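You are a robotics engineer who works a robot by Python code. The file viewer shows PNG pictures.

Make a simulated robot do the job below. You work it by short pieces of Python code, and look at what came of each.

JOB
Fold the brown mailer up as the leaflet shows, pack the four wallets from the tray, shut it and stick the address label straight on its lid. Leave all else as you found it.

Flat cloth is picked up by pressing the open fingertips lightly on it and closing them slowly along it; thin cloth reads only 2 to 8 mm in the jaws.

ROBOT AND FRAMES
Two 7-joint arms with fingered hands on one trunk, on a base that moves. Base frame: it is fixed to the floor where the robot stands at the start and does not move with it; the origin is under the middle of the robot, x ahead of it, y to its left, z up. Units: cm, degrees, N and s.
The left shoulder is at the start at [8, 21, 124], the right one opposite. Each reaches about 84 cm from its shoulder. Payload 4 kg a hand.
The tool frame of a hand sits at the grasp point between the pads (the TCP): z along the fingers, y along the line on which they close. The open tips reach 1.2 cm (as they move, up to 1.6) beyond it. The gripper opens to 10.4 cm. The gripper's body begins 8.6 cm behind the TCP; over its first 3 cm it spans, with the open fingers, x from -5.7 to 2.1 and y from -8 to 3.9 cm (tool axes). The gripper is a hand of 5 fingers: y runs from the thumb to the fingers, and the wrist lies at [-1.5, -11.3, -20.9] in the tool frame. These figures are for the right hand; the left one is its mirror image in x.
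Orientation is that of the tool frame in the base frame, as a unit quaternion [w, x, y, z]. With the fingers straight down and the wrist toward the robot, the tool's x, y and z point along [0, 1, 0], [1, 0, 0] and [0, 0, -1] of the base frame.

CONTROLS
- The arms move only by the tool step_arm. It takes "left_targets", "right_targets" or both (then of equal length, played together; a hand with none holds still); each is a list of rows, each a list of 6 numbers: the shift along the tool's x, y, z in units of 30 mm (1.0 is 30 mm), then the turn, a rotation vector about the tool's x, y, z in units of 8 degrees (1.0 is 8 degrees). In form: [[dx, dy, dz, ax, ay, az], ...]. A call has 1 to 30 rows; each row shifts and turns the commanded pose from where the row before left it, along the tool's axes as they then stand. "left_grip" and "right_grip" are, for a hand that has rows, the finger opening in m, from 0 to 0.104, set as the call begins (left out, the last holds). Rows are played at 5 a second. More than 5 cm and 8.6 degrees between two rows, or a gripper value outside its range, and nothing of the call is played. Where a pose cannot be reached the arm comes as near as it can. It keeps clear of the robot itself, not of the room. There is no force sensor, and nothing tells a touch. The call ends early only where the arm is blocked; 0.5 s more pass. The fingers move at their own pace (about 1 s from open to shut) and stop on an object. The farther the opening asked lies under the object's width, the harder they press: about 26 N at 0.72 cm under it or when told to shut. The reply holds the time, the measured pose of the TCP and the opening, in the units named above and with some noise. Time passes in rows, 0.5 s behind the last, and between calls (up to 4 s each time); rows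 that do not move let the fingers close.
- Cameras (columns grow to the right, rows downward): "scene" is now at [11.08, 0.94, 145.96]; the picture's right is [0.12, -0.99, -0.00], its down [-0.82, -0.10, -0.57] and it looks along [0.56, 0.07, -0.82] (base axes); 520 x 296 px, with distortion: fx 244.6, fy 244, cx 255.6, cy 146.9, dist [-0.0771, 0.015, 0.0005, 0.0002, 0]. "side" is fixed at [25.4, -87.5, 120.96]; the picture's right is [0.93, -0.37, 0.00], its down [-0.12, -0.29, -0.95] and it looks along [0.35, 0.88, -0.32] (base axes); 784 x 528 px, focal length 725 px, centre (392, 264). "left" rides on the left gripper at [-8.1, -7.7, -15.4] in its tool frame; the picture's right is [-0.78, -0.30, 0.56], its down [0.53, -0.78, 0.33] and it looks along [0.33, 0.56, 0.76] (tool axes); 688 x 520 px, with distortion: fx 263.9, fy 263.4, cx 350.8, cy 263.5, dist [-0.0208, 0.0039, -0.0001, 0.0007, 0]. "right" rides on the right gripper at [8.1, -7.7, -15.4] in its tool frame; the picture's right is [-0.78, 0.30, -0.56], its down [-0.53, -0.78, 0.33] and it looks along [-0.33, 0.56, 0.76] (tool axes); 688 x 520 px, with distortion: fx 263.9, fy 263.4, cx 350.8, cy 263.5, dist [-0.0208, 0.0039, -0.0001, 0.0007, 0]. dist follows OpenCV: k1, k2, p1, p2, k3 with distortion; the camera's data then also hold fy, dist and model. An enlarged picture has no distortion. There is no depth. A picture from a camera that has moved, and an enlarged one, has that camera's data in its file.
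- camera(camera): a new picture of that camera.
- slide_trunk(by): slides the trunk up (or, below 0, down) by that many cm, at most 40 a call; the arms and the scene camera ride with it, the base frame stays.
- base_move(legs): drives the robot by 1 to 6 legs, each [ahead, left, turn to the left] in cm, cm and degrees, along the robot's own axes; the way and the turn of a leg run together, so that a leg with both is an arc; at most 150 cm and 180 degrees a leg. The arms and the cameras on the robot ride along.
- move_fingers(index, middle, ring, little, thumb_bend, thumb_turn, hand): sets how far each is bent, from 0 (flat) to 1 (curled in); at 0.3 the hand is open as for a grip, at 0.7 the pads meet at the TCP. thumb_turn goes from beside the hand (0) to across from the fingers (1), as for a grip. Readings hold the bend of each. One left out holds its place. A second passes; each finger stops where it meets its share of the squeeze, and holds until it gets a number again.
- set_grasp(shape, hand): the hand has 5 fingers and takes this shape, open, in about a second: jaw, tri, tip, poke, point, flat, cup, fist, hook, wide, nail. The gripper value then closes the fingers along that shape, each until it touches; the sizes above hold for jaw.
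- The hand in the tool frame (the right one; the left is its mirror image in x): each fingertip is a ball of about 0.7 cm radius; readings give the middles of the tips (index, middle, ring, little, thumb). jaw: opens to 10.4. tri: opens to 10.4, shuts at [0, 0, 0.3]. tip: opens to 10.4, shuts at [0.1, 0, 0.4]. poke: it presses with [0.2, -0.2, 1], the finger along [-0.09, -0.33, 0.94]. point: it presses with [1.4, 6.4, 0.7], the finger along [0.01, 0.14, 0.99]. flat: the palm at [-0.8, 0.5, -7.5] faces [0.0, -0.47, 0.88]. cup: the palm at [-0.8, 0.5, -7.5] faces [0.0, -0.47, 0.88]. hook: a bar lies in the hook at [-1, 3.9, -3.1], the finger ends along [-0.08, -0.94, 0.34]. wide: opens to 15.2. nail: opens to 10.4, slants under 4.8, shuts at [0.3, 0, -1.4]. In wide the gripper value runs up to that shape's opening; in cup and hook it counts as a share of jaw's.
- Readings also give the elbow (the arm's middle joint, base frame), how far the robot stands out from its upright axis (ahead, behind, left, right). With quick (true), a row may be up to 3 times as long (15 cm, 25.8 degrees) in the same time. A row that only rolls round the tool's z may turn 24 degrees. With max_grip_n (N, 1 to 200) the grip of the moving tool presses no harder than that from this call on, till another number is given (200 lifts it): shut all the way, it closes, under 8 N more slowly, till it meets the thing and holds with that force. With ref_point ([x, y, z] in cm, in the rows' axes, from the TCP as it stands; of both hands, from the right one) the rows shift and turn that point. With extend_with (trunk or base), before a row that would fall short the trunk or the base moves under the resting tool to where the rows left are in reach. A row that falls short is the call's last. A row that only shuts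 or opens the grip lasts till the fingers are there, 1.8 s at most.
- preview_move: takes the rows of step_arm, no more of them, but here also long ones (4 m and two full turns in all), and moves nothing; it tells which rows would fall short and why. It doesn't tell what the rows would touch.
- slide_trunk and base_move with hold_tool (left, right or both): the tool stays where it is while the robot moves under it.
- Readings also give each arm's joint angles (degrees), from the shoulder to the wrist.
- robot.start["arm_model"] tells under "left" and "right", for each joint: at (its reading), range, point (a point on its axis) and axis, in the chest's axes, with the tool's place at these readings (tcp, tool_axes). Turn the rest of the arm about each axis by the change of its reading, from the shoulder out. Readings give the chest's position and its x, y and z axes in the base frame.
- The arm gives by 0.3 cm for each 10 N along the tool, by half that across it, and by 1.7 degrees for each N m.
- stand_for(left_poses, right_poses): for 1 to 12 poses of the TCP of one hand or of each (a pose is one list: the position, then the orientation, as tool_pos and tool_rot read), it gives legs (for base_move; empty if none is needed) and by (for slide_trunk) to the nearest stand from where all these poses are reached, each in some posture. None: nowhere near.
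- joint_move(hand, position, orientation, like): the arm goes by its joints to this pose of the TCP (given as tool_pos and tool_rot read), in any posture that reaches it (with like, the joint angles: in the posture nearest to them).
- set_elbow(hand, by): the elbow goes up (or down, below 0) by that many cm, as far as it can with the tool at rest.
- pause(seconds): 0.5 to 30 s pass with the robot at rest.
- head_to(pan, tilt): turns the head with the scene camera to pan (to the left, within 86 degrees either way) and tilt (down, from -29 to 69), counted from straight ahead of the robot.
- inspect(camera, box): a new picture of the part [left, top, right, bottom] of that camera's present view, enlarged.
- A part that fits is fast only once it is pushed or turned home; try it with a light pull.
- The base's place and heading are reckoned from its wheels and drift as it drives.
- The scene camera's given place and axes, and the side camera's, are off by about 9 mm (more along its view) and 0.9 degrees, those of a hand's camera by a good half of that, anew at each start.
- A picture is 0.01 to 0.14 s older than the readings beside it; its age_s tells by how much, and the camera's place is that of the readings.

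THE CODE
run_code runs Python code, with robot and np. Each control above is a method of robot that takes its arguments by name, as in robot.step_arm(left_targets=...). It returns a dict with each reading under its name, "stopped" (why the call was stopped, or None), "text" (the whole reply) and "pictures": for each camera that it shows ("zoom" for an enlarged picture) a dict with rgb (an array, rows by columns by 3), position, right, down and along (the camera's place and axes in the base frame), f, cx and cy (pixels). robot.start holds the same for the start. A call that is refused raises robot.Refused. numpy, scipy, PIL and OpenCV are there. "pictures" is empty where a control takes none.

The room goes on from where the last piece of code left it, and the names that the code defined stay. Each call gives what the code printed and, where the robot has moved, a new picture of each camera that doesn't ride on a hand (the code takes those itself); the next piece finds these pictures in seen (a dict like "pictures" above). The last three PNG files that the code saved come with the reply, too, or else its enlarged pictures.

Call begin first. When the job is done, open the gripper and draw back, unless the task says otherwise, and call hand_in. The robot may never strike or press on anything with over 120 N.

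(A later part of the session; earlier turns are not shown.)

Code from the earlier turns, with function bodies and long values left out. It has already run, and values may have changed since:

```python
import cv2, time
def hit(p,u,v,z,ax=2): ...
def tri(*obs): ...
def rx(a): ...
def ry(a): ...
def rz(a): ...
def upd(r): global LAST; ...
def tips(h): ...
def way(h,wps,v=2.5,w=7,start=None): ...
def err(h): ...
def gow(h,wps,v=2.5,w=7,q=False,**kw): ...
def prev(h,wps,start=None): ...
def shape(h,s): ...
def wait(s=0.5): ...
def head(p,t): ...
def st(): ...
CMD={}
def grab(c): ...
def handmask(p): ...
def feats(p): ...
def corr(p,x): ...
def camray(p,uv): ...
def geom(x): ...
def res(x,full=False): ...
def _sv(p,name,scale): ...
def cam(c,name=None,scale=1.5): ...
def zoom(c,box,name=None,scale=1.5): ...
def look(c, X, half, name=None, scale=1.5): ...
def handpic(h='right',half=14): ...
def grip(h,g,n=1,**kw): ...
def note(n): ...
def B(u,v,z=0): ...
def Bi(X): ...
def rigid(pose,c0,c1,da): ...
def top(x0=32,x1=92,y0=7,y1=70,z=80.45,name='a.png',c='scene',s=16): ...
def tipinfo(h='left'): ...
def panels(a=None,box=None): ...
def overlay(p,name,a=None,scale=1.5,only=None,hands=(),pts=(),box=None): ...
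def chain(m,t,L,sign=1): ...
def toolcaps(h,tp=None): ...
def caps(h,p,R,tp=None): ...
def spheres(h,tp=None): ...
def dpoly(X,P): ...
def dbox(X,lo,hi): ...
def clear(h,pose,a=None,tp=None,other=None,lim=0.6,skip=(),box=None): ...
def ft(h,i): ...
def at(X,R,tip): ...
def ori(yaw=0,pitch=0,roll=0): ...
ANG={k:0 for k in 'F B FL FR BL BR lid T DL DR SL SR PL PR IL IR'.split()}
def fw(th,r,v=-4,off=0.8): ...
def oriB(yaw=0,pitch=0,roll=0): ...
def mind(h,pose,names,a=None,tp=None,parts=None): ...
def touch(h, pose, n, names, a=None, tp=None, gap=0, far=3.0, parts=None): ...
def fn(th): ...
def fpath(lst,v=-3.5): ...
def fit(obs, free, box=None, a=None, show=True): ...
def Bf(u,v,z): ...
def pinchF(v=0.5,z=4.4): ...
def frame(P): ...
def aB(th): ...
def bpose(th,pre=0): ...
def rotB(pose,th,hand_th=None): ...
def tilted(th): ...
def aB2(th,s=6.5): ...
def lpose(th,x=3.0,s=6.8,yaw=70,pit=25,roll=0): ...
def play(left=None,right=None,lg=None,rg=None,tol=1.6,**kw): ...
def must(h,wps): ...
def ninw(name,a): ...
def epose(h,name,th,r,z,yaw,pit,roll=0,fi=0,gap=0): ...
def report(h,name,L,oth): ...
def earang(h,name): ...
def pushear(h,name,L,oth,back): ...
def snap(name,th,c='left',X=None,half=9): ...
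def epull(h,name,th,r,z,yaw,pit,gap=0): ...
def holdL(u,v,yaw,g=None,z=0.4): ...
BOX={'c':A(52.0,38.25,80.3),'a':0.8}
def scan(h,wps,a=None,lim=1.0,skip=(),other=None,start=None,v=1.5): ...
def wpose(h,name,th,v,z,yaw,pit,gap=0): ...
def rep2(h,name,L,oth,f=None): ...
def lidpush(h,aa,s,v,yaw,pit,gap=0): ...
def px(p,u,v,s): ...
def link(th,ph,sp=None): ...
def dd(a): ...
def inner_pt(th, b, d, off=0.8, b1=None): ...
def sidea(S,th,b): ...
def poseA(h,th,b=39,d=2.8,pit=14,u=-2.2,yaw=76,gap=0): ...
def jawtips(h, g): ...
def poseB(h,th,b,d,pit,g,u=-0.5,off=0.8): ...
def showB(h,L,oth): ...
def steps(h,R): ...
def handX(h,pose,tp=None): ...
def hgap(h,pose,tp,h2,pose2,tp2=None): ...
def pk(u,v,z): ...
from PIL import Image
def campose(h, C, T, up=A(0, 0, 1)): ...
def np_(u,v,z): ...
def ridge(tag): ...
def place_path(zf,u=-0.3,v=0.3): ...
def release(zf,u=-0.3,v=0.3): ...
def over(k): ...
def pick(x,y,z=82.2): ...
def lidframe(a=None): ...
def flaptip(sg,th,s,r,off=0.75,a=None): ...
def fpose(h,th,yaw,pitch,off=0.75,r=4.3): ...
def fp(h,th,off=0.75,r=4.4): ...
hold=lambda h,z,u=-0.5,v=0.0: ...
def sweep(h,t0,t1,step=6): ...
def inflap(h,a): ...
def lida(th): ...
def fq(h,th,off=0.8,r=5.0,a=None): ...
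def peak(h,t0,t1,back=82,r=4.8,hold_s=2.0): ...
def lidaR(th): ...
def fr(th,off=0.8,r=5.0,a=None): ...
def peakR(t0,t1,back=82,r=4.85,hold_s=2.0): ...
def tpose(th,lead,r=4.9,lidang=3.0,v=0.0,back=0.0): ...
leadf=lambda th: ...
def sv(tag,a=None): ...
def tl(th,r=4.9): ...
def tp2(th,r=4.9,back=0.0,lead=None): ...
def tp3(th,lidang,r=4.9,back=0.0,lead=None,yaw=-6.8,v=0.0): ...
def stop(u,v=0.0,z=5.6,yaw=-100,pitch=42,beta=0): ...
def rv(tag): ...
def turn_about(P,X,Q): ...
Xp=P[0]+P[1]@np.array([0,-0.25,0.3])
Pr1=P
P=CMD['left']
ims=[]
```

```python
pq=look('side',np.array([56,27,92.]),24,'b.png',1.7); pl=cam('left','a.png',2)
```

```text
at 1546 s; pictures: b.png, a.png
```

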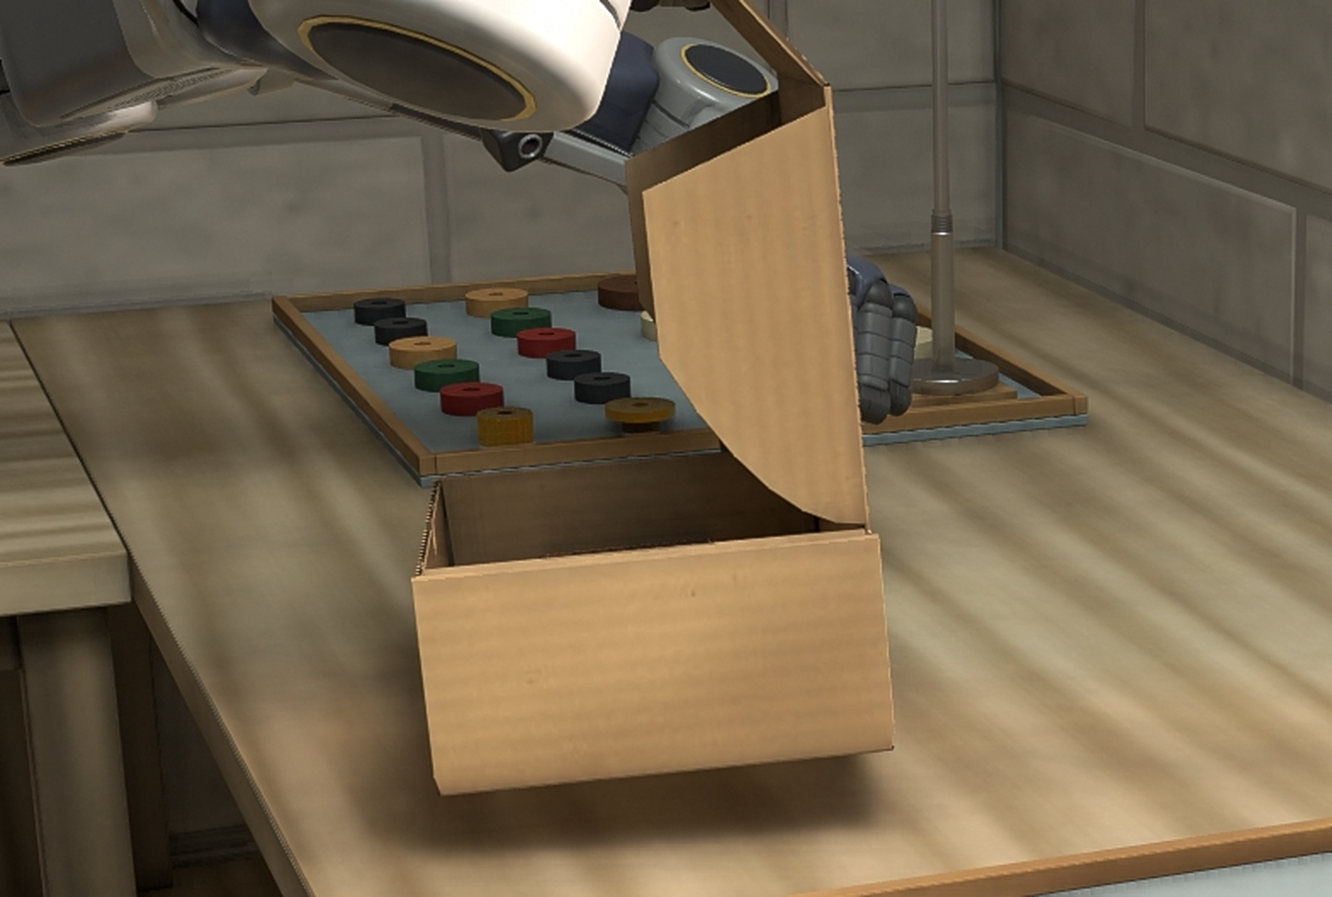

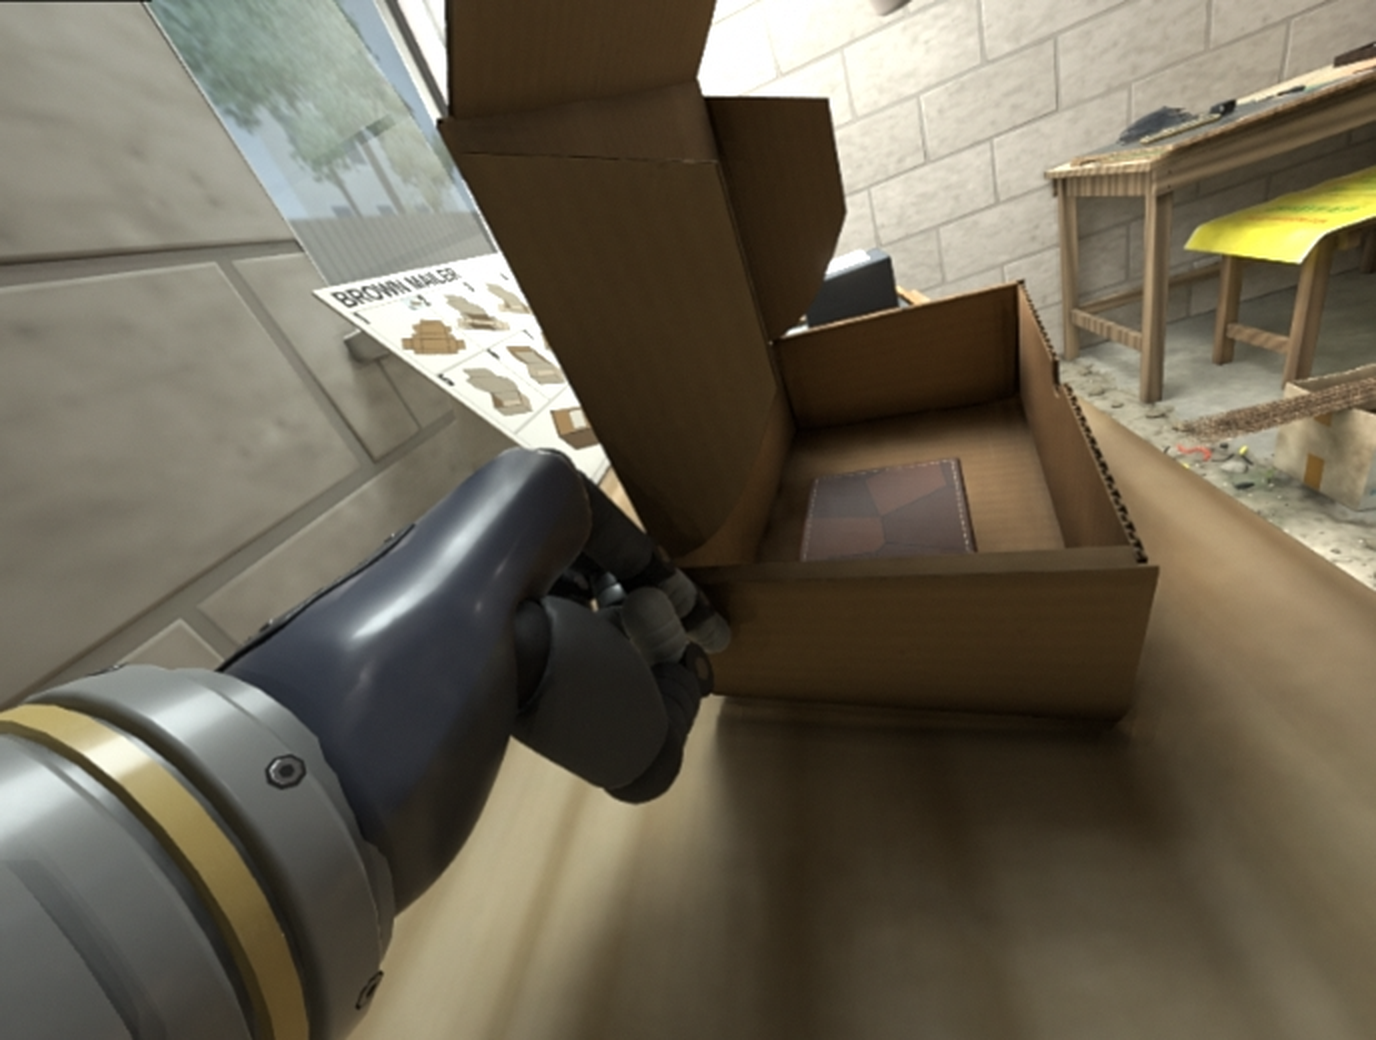

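```python
obs=[(pq,'SR',1,414,579,1.7),(pq,'SR',2,877,535,1.7),(pq,'SR',0,441,795,1.7),(pq,'SR',3,893,749,1.7),(pq,'DR',5,644,191,1.7),(pq,'DR',4,661,355,1.7),(pq,'lid',1,828,87,1.7),
(pl,'SL',2,1157,567,2),(pl,'SL',3,1122,717,2),(pl,'SR',1,1021,281,2),(pl,'DL',5,717,162,2),(pl,'lid',2,440,122,2),(pl,'DR',5,829,99,2)]
b0=dict(BOX); b0['c']=np.array([56,28,82.]); b0['a']=-10
bx,aa=fit(obs,['x','y','z','a','p','r','lid'],box=b0,a=dict(T=34,lid=5))
pn=panels(aa,bx)
for k in ('base','lid'): print(k,pn[k].round(1).tolist())
print(tips('left')[0],tips('right')[[0,1,4]])
```

```text
fit {'c': array([55.46, 28.81, 81.89]), 'a': np.float64(-11.973739168754612), 'p': np.float64(-3.261895257659714), 'r': np.float64(-6.488765163342993)} {'lid': np.float64(1.2)} res [0.14 0.29 0.02 0.24 0.14 0.23 0.22 0.01 0.07 0.16 0.09 0.09 0.36]
base [[45.5, 18.9, 82.9], [60.4, 15.8, 83.7], [65.4, 38.7, 81.1], [50.5, 41.8, 80.2]]
lid [[60.5, 17.7, 90.9], [59.8, 19.5, 105.6], [64.4, 40.4, 103.2], [65.0, 38.5, 88.5]]
[63.5  40.5  86.24] [[ 59.38  31.59 108.56]
 [ 59.49  29.96 108.33]
 [ 58.76  31.21 107.43]]
at 1546 s; pictures: none, as the robot has not moved
```

```python
def Rb(b): return rz(b['a'])@ry(b.get('p',0))@rx(b.get('r',0))
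c0=np.array([-7.65,11.8,0.08]); print(bx['c']+Rb(bx)@c0, pn['base'][3])
X=tips('right')[[0,1,4]]; Xc=(X[0]+X[1])/4+X[2]/2
q=Rb(bx).T@(Xc-bx['c']); 
cn=bx['c']+Rb(bx)@c0-rz(bx['a'])@c0; cn[2]=80.3
tgt=cn+rz(bx['a'])@q; print(q,cn,tgt-Xc)
P=CMD['right']; Pl=CMD['left']
wr=way('right',[(P[0]+(tgt-Xc),P[1])],v=0.2)
wl=way('left',[(Pl[0]+[0,0.8,0],Pl[1])],v=0.1)
play(right=wr,left=wl)
play(left=way('left',[(Pl[0]+[0,5,0.5],Pl[1])],v=0.5))
Image.fromarray(rv('flat')[0]).save('a.png')
```

```text
[50.5  41.86 80.2 ] [50.5  41.85 80.2 ]
[ 4.58 -0.05 25.99] [55.53 28.73 80.3 ] [ 0.9  -3.26 -1.64]
flat (array([-0.2 ,  0.17,  0.07]), np.float64(0.42)) (array([-0.18,  0.15,  0.24]), np.float64(0.42)) [[0.92, 0.43, 0.55], [-0.7, 0.24, 0.23], [0.19, -0.83, 0.17]]
at 1552 s; pictures: scene, side, a.png
```

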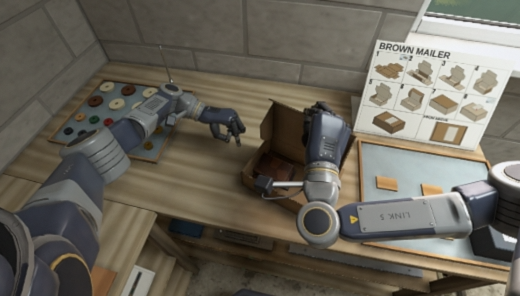

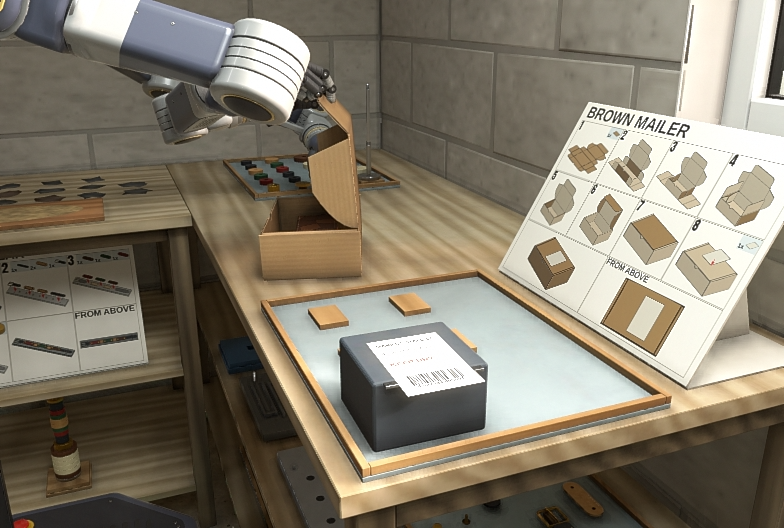

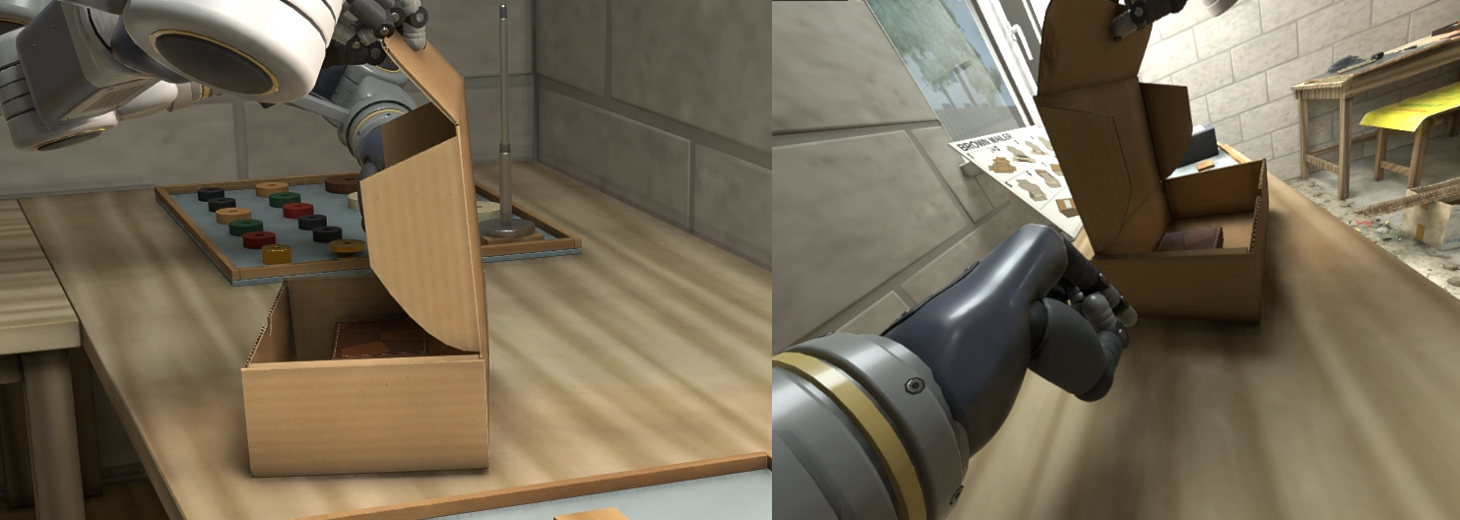

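```python
grip('right',4.0,5)
P=CMD['right']
w=[(P[0]+[-2.5,1,3.5],P[1]),(P[0]+[-6,-2,7],ori(8,55)),(np.array([50,10,112.]),ori(30,30))]
must('right',w); gow('right',w[:1],v=1.0); gow('right',w[1:],v=2.0)
ps=look('scene',np.array([56,29,89.]),21,'a.png',2.5); pr=cam('right','b.png',2)
```

```text
Traceback (most recent call last):
  File "code245", line 4, in <module>
    must('right',w); gow('right',w[:1],v=1.0); gow('right',w[1:],v=2.0)
    ~~~~^^^^^^^^^^^
  File "code68", line 20, in must
    if 'every row' not in t: raise RuntimeError(t[:400])
                             ^^^^^^^^^^^^^^^^^^^^^^^^^^^
RuntimeError: right hand would fall short: row 3 (row 3: the arm would meet the robot's body; short by 9.7 cm and 21.0 degrees; another posture of the arm reaches the last pose; with extend_with the robot looks for a place from which the rows are in reach)
at 1554 s; pictures: scene, side
```

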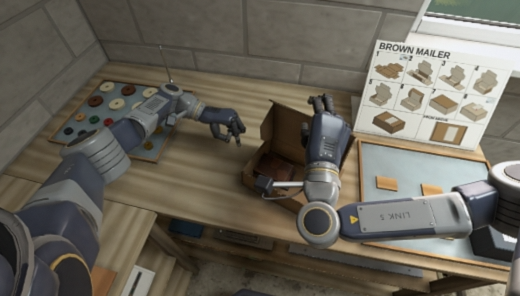

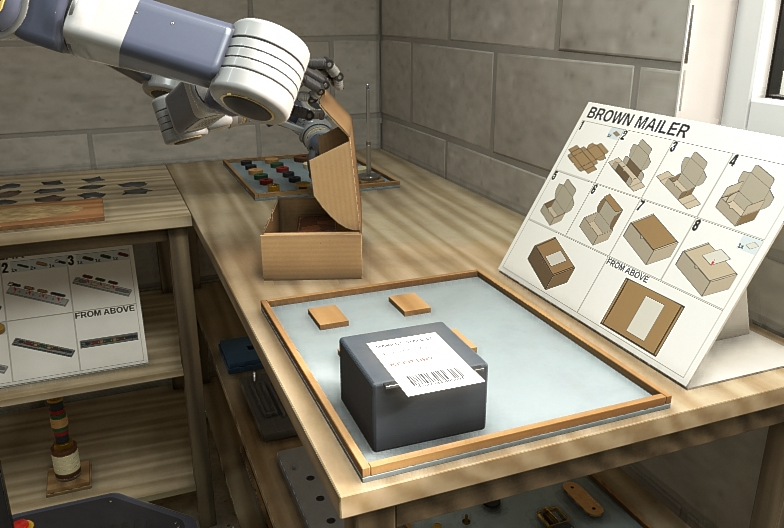

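```python
gow('right',w[:1],v=1.0); gow('right',w[1:2],v=2.0); print(LAST['right_elbow'],LAST['right_joint angles'])
for c in [(np.array([54,10,112.]),ori(45,30)),(np.array([56,8,112.]),ori(55,25)),(np.array([54,12,110.]),ori(40,45))]:
    t=str(prev('right',[c])); print(t[:200])
    if 'every row' in t: gow('right',[c]); break
print(LAST['right_elbow'])
ps=look('scene',np.array([56,29,89.]),21,'a.png',2.5); pr=cam('right','b.png',2)
```

```text
right at [ 57.38  28.52 110.26] err [-0.13  0.16  0.12] 0.19
right at [ 53.87  25.69 113.83] err [-0.14  0.33  0.19] 0.42
[41.86, -7.04, 117.88] [27.7, 80.3, -104.7, 135.0, -18.4, -101.2, 92.8]
every row is in reach
right fingertips at the last pose, as now bent (base frame): [[55.0, 12.5, 113.1], [56.2, 11.4, 113.1], [53.2, 5.9, 116.5], [53.6, 4.9, 117.0], [52.2, 8.5, 110.5]]
right at [ 53.82  10.01 112.1 ] err [-0.18  0.01  0.1 ] 0.12
[21.46, -13.5, 102.62]
at 1560 s; pictures: scene, side, a.png, b.png
```

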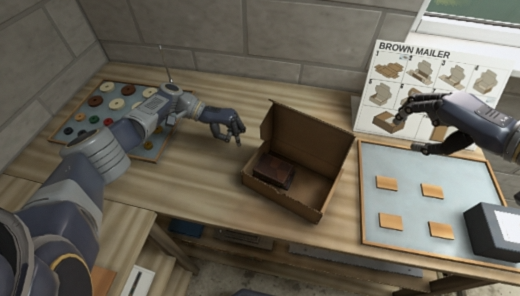

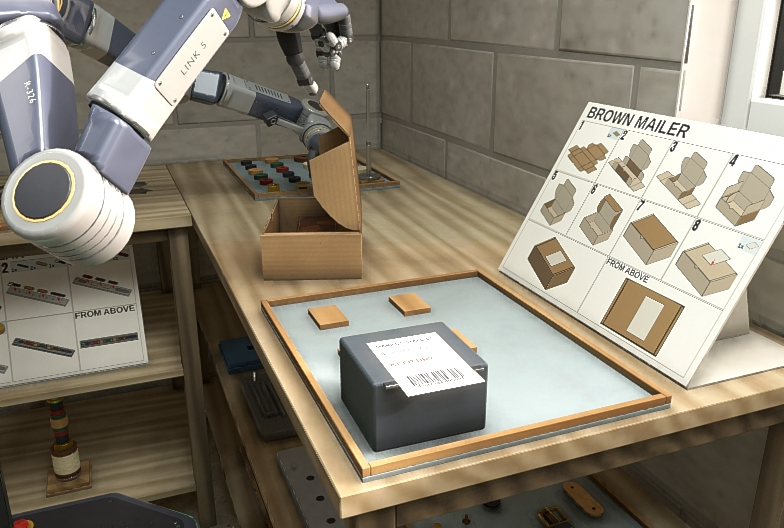

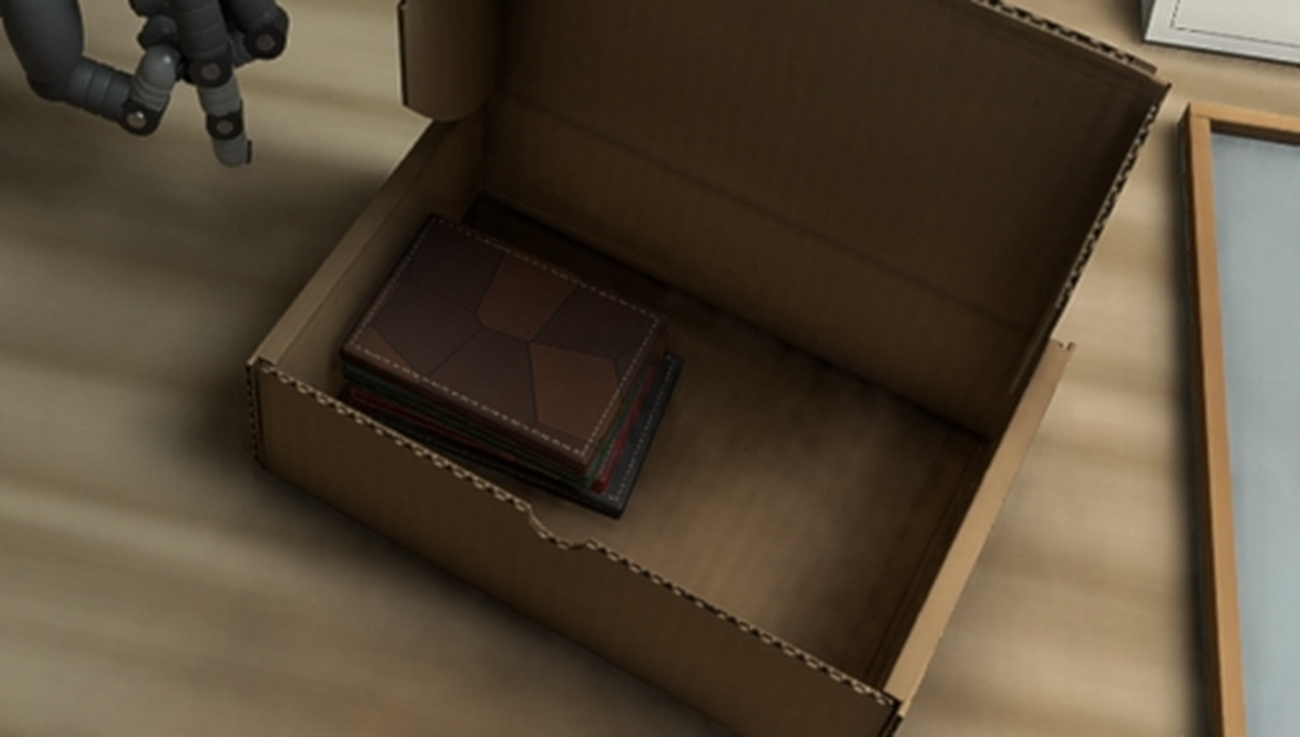

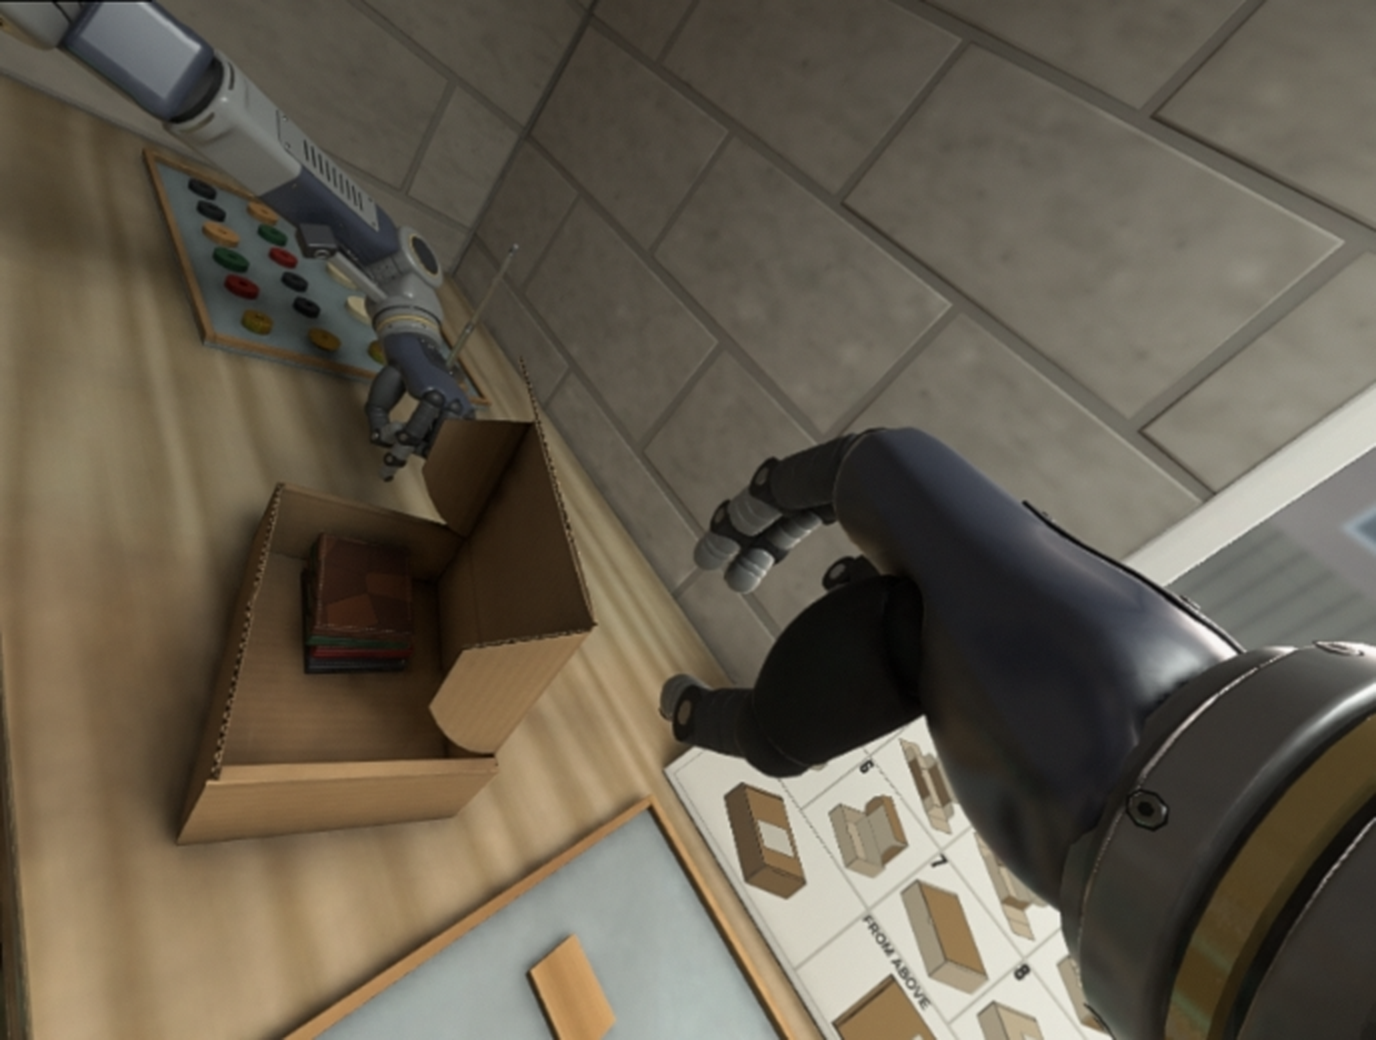

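```python
obs=[(pr,'SR',1,207,781,2),(pr,'SR',2,497,768,2),(pr,'SR',0,178,843,2),(pr,'SR',3,453,817,2),(pr,'SL',2,279,483,2),(pr,'lid',1,596,625,2),(pr,'DR',5,464,651,2),(pr,'DR',4,429,708,2),(pr,'DL',5,443,420,2),(pr,'lid',2,535,420,2),
(ps,'SL',2,249,360,2.5),(ps,'SR',1,903,717,2.5),(ps,'SR',2,1073,346,2.5),(ps,'lid',1,1168,87,2.5),(pr,'T',4,522,360,2)]
b0=dict(BOX); b0['c']=np.array([56,29,80.3]); b0['a']=-20
bx,aa=fit(obs,['x','y','a','lid','T','DL','DR'],box=b0,a=dict(T=34,lid=0))
BOX.update(bx); ANG.update({k:aa[k] for k in ('lid','T')})
for nm,a,b in [('top FR',(586,472),(312,633)),('top BR',(670,320),(412,628)),('top FL',(341,352),(322,533)),('bot FR',(620,515),(305,668)),('bot BR',(684,357),(406,665))]:
    X,r=tri(px(ps,*a,2.5),px(pr,*b,2)); print(nm,Bi(X).round(2),r)
print([Bi(hit(ps,(u+.5)/2.5-.5,(v+.5)/2.5-.5,84.3)).round(2) for u,v in [(586,466),(670,318),(341,350),(431,212)]])
print([Bi(hit(ps,(u+.5)/2.5-.5,(v+.5)/2.5-.5,81.45)).round(2) for u,v in [(621,509),(684,357)]])
```

```text
fit {'c': array([57.27, 28.3 , 80.3 ]), 'a': np.float64(-19.49781881767994)} {'lid': np.float64(6.5), 'T': np.float64(35.4), 'DL': np.float64(88.5), 'DR': np.float64(89.8)} res [0.17 0.06 0.03 0.14 0.13 0.11 0.05 0.17 0.21 0.3  0.27 0.06 0.23 0.16 0.27]
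top FR [-3.29  0.87  3.47] [0.07, 0.07]
top BR [2.86 0.88 5.38] [0.04, 0.04]
top FL [-3.76 10.74  3.93] [0.05, 0.05]
bot FR [-2.95 -0.57  1.14] [0.05, 0.05]
bot BR [4.11 0.36 1.29] [0.11, 0.11]
[array([-3.3 ,  0.92,  4.  ]), array([3.78, 1.15, 4.  ]), array([-3.77, 10.74,  4.  ]), array([ 3.31, 11.11,  4.  ])]
[array([-2.67, -0.47,  1.15]), array([4.32, 0.43, 1.15])]
at 1560 s; pictures: none, as the robot has not moved
```

```python
P=CMD['left']
wl=[(P[0]+[-2,7,4],P[1]),(np.array([54,58,98.]),ori(-80,35))]
must('left',wl); gow('left',wl)
shape('right','jaw'); grip('right',9.4,4)
print(np.array(LAST['right_fingertips']).round(2).tolist())
Rg=oriB(3.5,0)
wr=[(np.array([50,20,101.]),ori(15,10)),(B(-2,2,14),oriB(6,4)),(B(0.1,4.5,8.5),Rg),(B(0.1,5.1,5.5),Rg),(B(0.1,5.1,1.4),Rg)]
scan('right',wr,None,1.0); print(prev('right',wr+[(B(-0.3,0,1.7),oriB(0))]))
```

```text
left at [53.7  57.92 98.34] err [-0.3  -0.08  0.34] 0.36
[[0.58, 5.24, 0.54], [-0.99, 5.36, 0.4], [-2.72, 5.57, -0.06], [-4.27, 5.27, -1.69], [0.02, -5.42, 0.3]]
  near ([-0.2, -14.7, 26.7], 'ix3/T:0.7')
  near ([-1.5, -13.2, 24.7], 'md3/T:-0.8 ix3/T:0 ix2/T:0.3 md2/T:0.6 rg3/T:0.9')
  near ([-2.8, -11.7, 22.7], 'md2/T:-0.9 rg2/T:-0.5 rg3/T:-0.4 md3/T:-0 md1/T:0.3')
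  near ([-4.1, -10.3, 20.7], 'rg1/T:0.1 rg2/T:0.2 md1/T:0.5 md2/T:0.6')
  near ([-3.7, -7.8, 19.4], 'rg1/T:0.5 rg2/T:0.7 md1/T:0.8 lt1/T:1 md2/T:1')
  near ([-3.3, -5.4, 18.0], 'palm/T:1')
  near ([-1.2, 3.0, 11.8], 'md1/lid:0.9')
  near ([-0.3, 4.0, 9.6], 'md1/lid:0.2 md2/lid:0.3 md3/lid:0.6 rg2/lid:0.7 rg3/lid:0.8 rg1/lid:0.9')
  near ([0.1, 4.7, 7.5], 'md1/lid:-0 md2/lid:0.1 md3/lid:0.4 rg2/lid:0.5 rg1/lid:0.6 rg3/lid:0.7')
  near ([0.1, 5.1, 5.5], 'md1/lid:0.2 md2/lid:0.3 md2/B:0.5 md3/B:0.6 md3/lid:0.7 rg2/lid:0.7 rg1/lid:0.8 rg2/B:0.8 rg3/B:0.9')
  near ([0.1, 5.1, 2.8], 'md1/B:0.4 md2/B:0.4 md1/lid:0.5 md2/lid:0.6 md3/B:0.6 rg2/B:0.7 rg3/B:0.9')
every row is in reach
right fingertips at the last pose, as now bent (base frame): [[61.8, 27.4, 81.6], [61.5, 25.7, 81.7], [61.0, 24.2, 82.1], [60.3, 22.8, 83.8], [51.6, 30.4, 81.8]]
at 1565 s; pictures: scene, side
```

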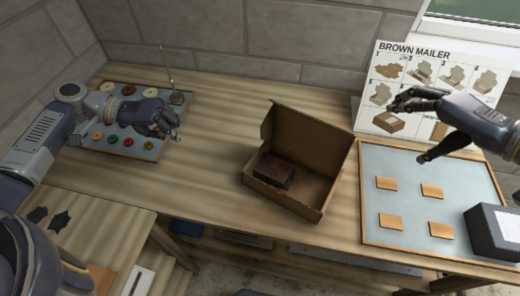

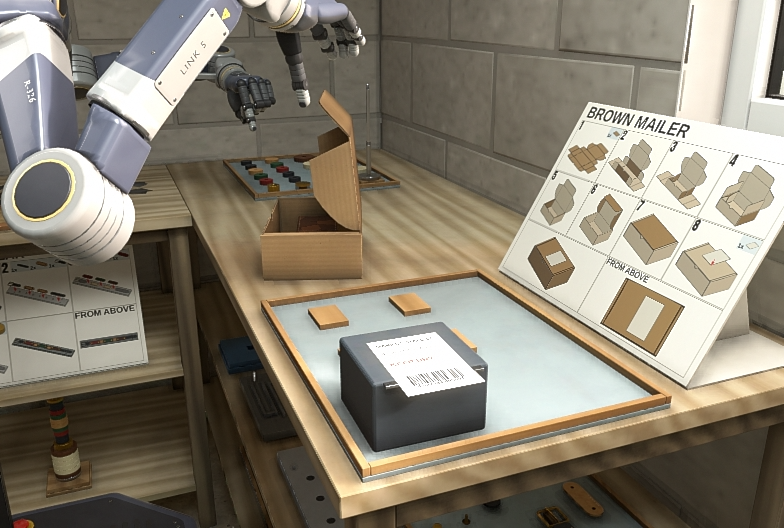

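```python
grip('right',8.8,3)
Rg=oriB(4,1)
wr=[(np.array([49,11,104.]),ori(35,15)),(B(-8,-6,16),oriB(28,10)),(B(-3,2,13),oriB(8,8)),(B(-0.6,4.5,8.5),oriB(4,7)),(B(0.1,5.1,5.2),oriB(4,5)),(B(0.15,5.1,2.5),oriB(4,2))]
scan('right',wr,None,0.8); print(prev('right',wr+[(B(0.15,5.1,1.35),Rg),(B(-0.3,0,1.7),oriB(0))]))
```

```text
near ([-0.1, 4.9, 6.3], 'md1/lid:0.7')
  near ([0.1, 5.1, 5.2], 'md1/lid:0.5 md2/lid:0.6 md2/B:0.7')
  near ([0.1, 5.1, 3.9], 'md1/lid:0.6 md2/B:0.6 md2/lid:0.7 md3/B:0.7')
  near ([0.2, 5.1, 2.5], 'md1/B:0.5 md2/B:0.5 md1/lid:0.6 md2/lid:0.7 md3/B:0.7')
every row is in reach
right fingertips at the last pose, as now bent (base frame): [[61.5, 27.5, 81.5], [61.2, 25.8, 81.7], [60.7, 24.3, 82.1], [60.2, 22.8, 83.7], [51.8, 30.3, 81.8]]
at 1566 s; pictures: scene, side
```

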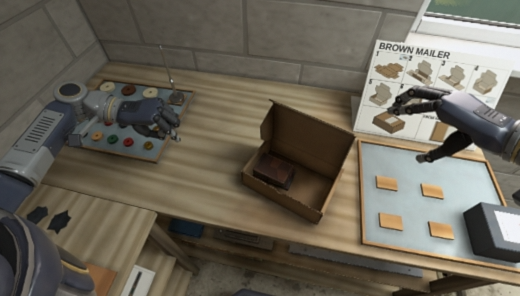

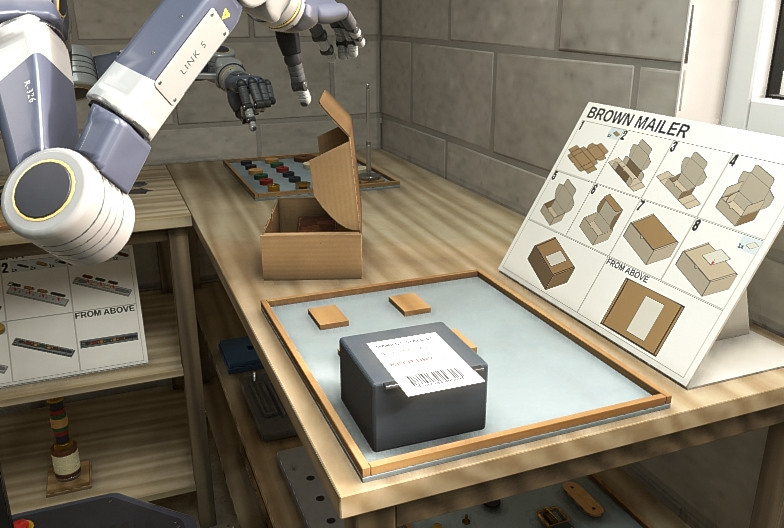

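```python
gow('right',wr[:3],v=2.0); gow('right',wr[3:4],v=1.0)
print(LAST['right_elbow'])
pr=cam('right'); 
overlay(pr,'a.png',scale=2,only=['SL','F','lid'],pts=[B(0.15-4.4,5.1,4),B(0.15+4.4,5.7,4),B(0.15+4.5,2.4,4)])
```

```text
right at [54.95 31.35 93.34] err [-0.16  0.16  0.04] 0.33
right at [58.13 32.99 88.96] err [-0.08  0.25  0.16] 0.19
[35.69, 7.57, 99.31]
at 1573 s; pictures: scene, side, a.png
```

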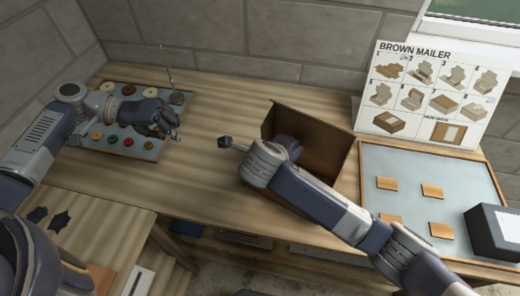

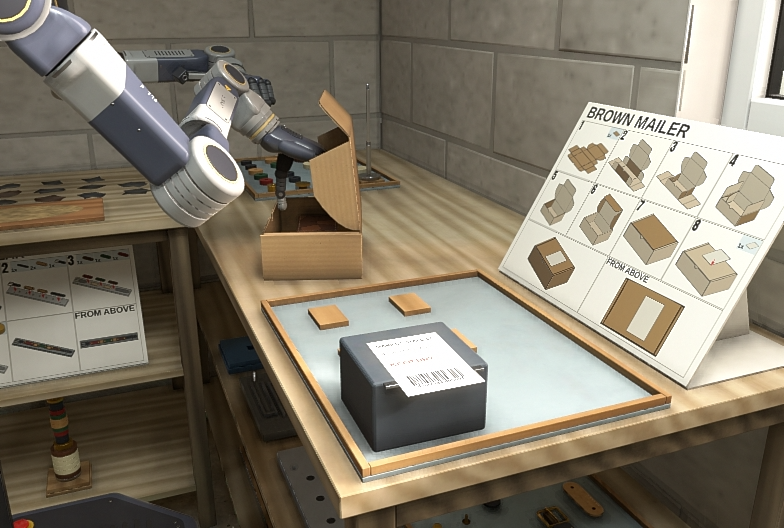

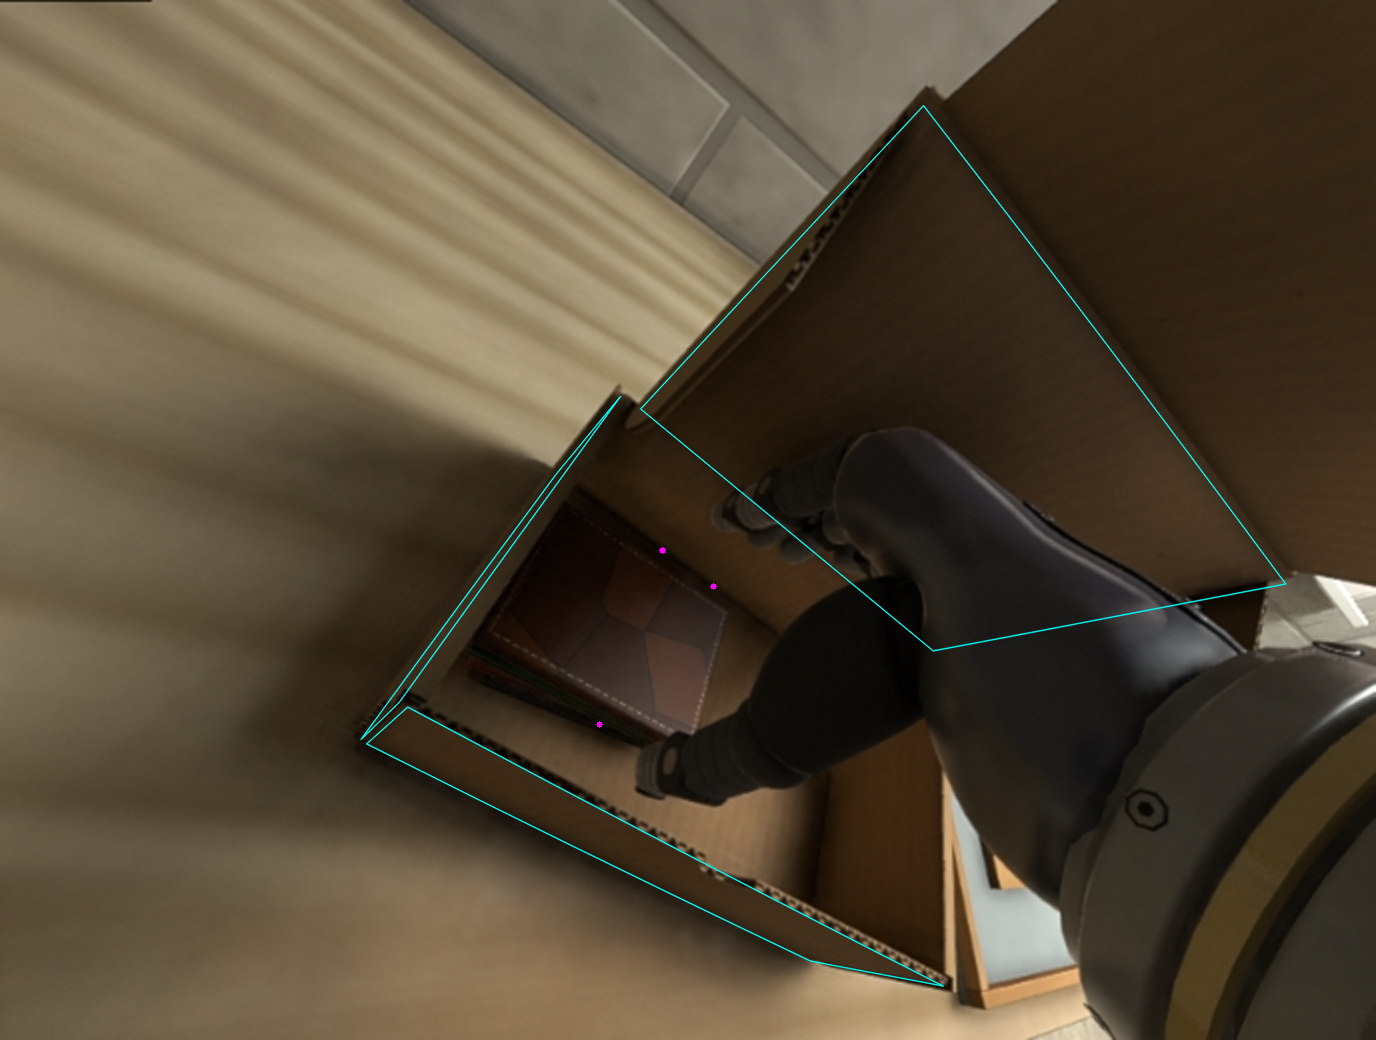

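```python
gow('right',[(B(0.35,5.1,5.2),oriB(4,5))],v=0.8)
gow('right',[(B(0.4,5.1,2.8),oriB(4,2))],v=0.5)
gow('right',[(B(0.4,5.1,1.3),oriB(4,0))],v=0.4)
i1=cam('right')['rgb']
grip('right',5.5,7,max_grip_n=12)
print(LAST['right_grip_width'],np.array(LAST['right_fingertips']).round(2).tolist(),err('right'))
i2=cam('right')['rgb']
Image.fromarray(cv2.convertScaleAbs(np.hstack([i1,i2]),alpha=1.8)).save('a.png')
```

```text
right at [59.11 33.17 85.64] err [-0.19  0.18  0.14] 0.25
right at [59.18 33.19 83.25] err [-0.17  0.21  0.15] 0.18
right at [59.23 33.1  81.76] err [-0.12  0.12  0.16] 0.16
6.78 [[0.66, 4.26, 0.41], [-1.2, 4.17, 0.47], [-2.79, 4.27, 0.02], [-4.18, 3.75, -1.12], [0.18, -4.13, 0.27]] (array([-0.15,  0.13,  0.19]), np.float64(0.17))
at 1579 s; pictures: scene, side, a.png
```

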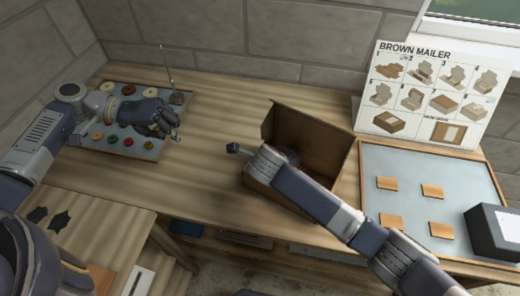

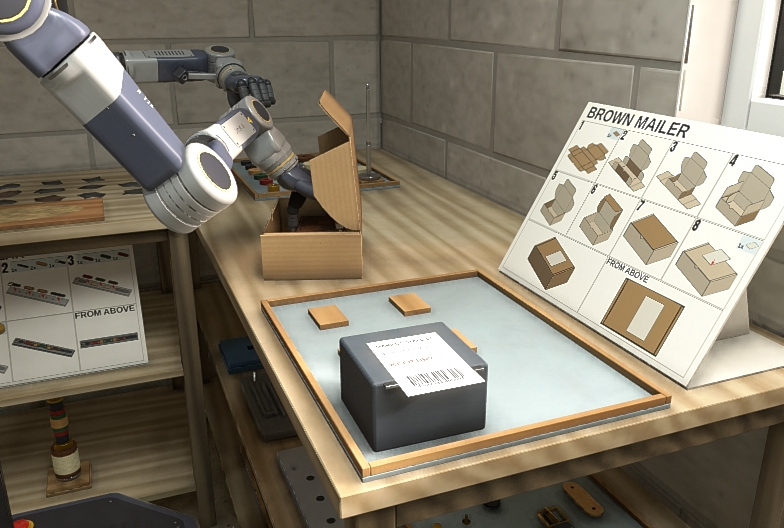

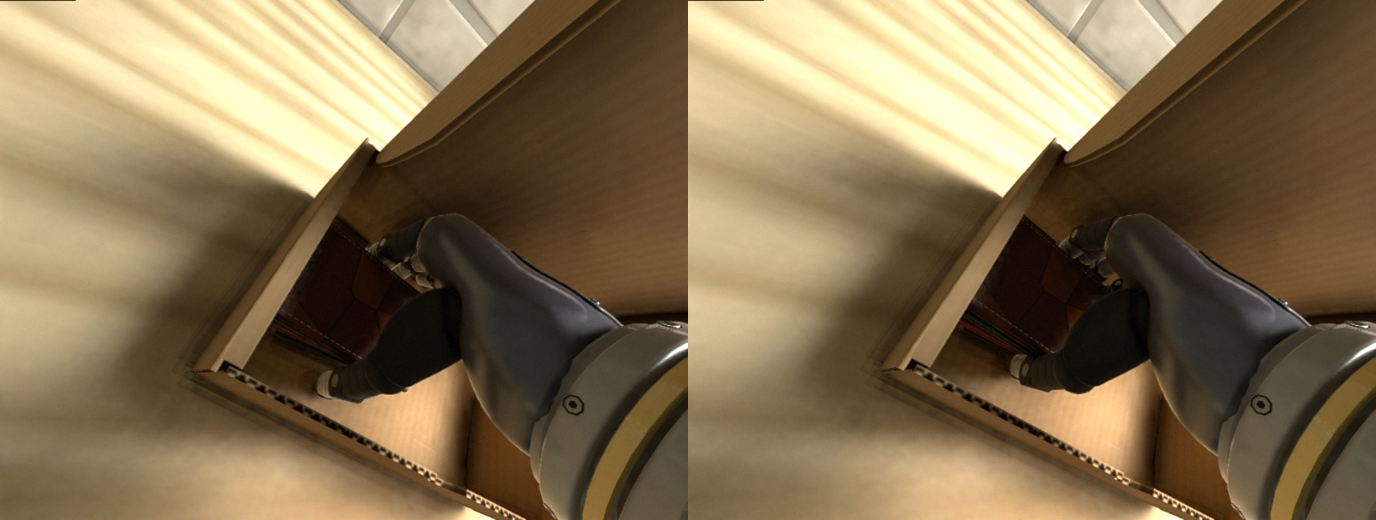

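```python
gow('right',[(B(0.4,4.9,1.75),oriB(4,0))],v=0.2)
gow('right',[(B(0.1,-0.4,1.75),oriB(0,0))],v=0.4,w=1)
print(LAST['right_grip_width'])
i1=cam('right')['rgb']
gow('right',[(B(0.1,-0.4,1.3),oriB(0,0))],v=0.2)
grip('right',8.8,5)
gow('right',[(B(0.0,-0.4,5.2),oriB(0,4))],v=0.7)
i2=cam('right')['rgb']
Image.fromarray(cv2.convertScaleAbs(np.hstack([i1,i2]),alpha=1.8)).save('a.png')
```

```text
right at [59.18 32.84 82.16] err [-0.1   0.05  0.11] 0.29
right at [56.9  27.96 82.35] err [-0.33  0.07  0.3 ] 0.28
6.58
right at [56.96 27.9  82.02] err [-0.27  0.01  0.42] 0.2
right at [56.87 28.08 85.68] err [-0.27  0.15  0.18] 0.38
at 1588 s; pictures: scene, side, a.png
```

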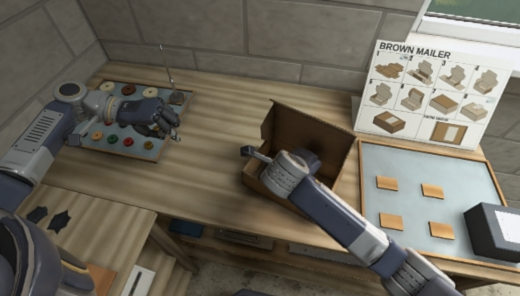

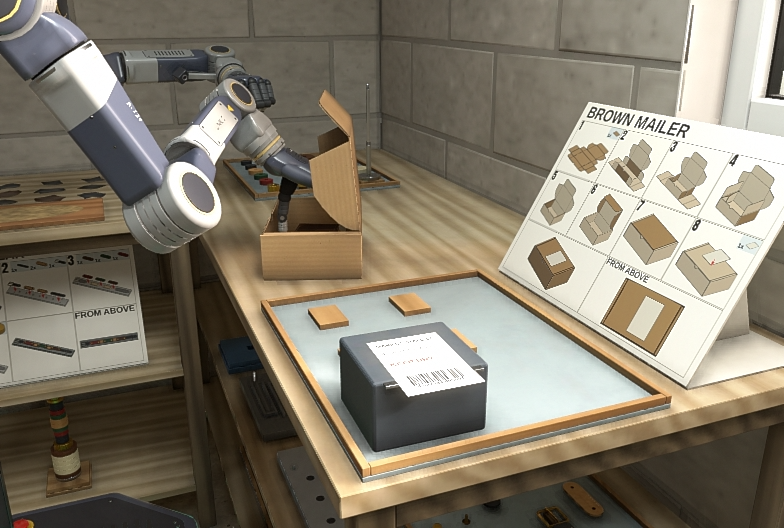

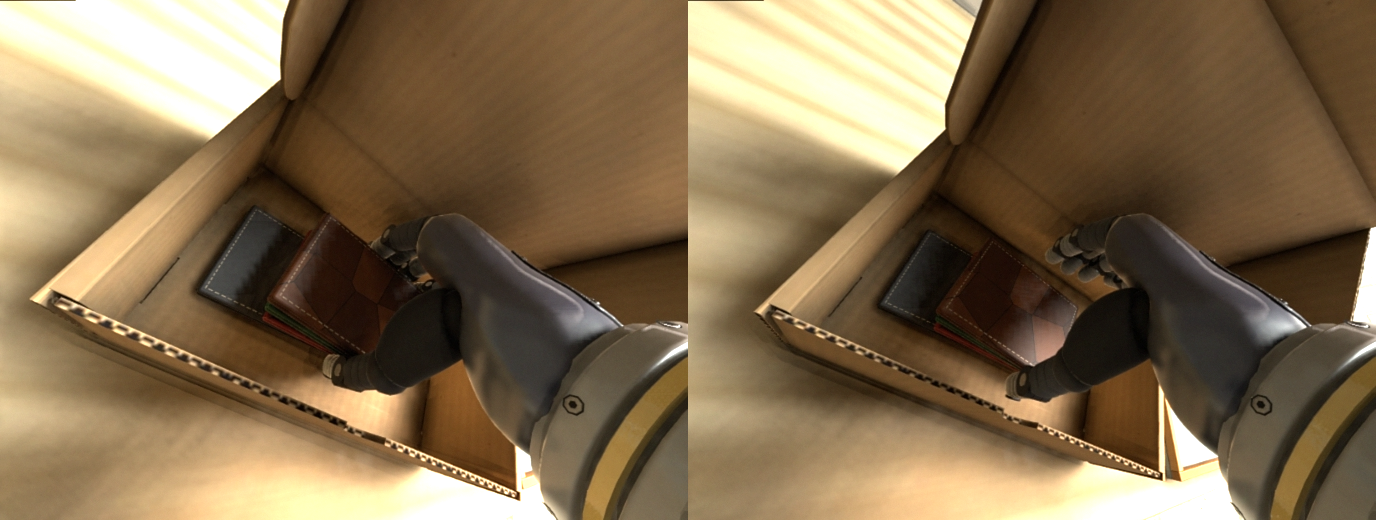

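```python
pr=cam('right'); Image.fromarray(cv2.convertScaleAbs(pr['rgb'],alpha=1.8)).resize((1376,1040),Image.BICUBIC).save('a.png')
H=lambda p,u,v,z,s=1: Bi(hit(p,(u+.5)/s-.5,(v+.5)/s-.5,80.3+z)).round(2)
print([H(pr,*q,1.15) for q in [(191,306),(242,230)]],[H(pr,*q,4.0) for q in [(253,306),(302,240),(395,309)]])
print([H(pr,*q,0.2) for q in [(247,195)]])
```

```text
[array([-3.86,  9.16,  1.15]), array([3.25, 9.44, 1.15])] [array([-2.95,  6.06,  4.  ]), array([3.65, 5.28, 4.  ]), array([ 3.07, -5.13,  4.  ])]
[array([ 7.32, 10.95,  0.2 ])]
at 1588 s; pictures: a.png
```

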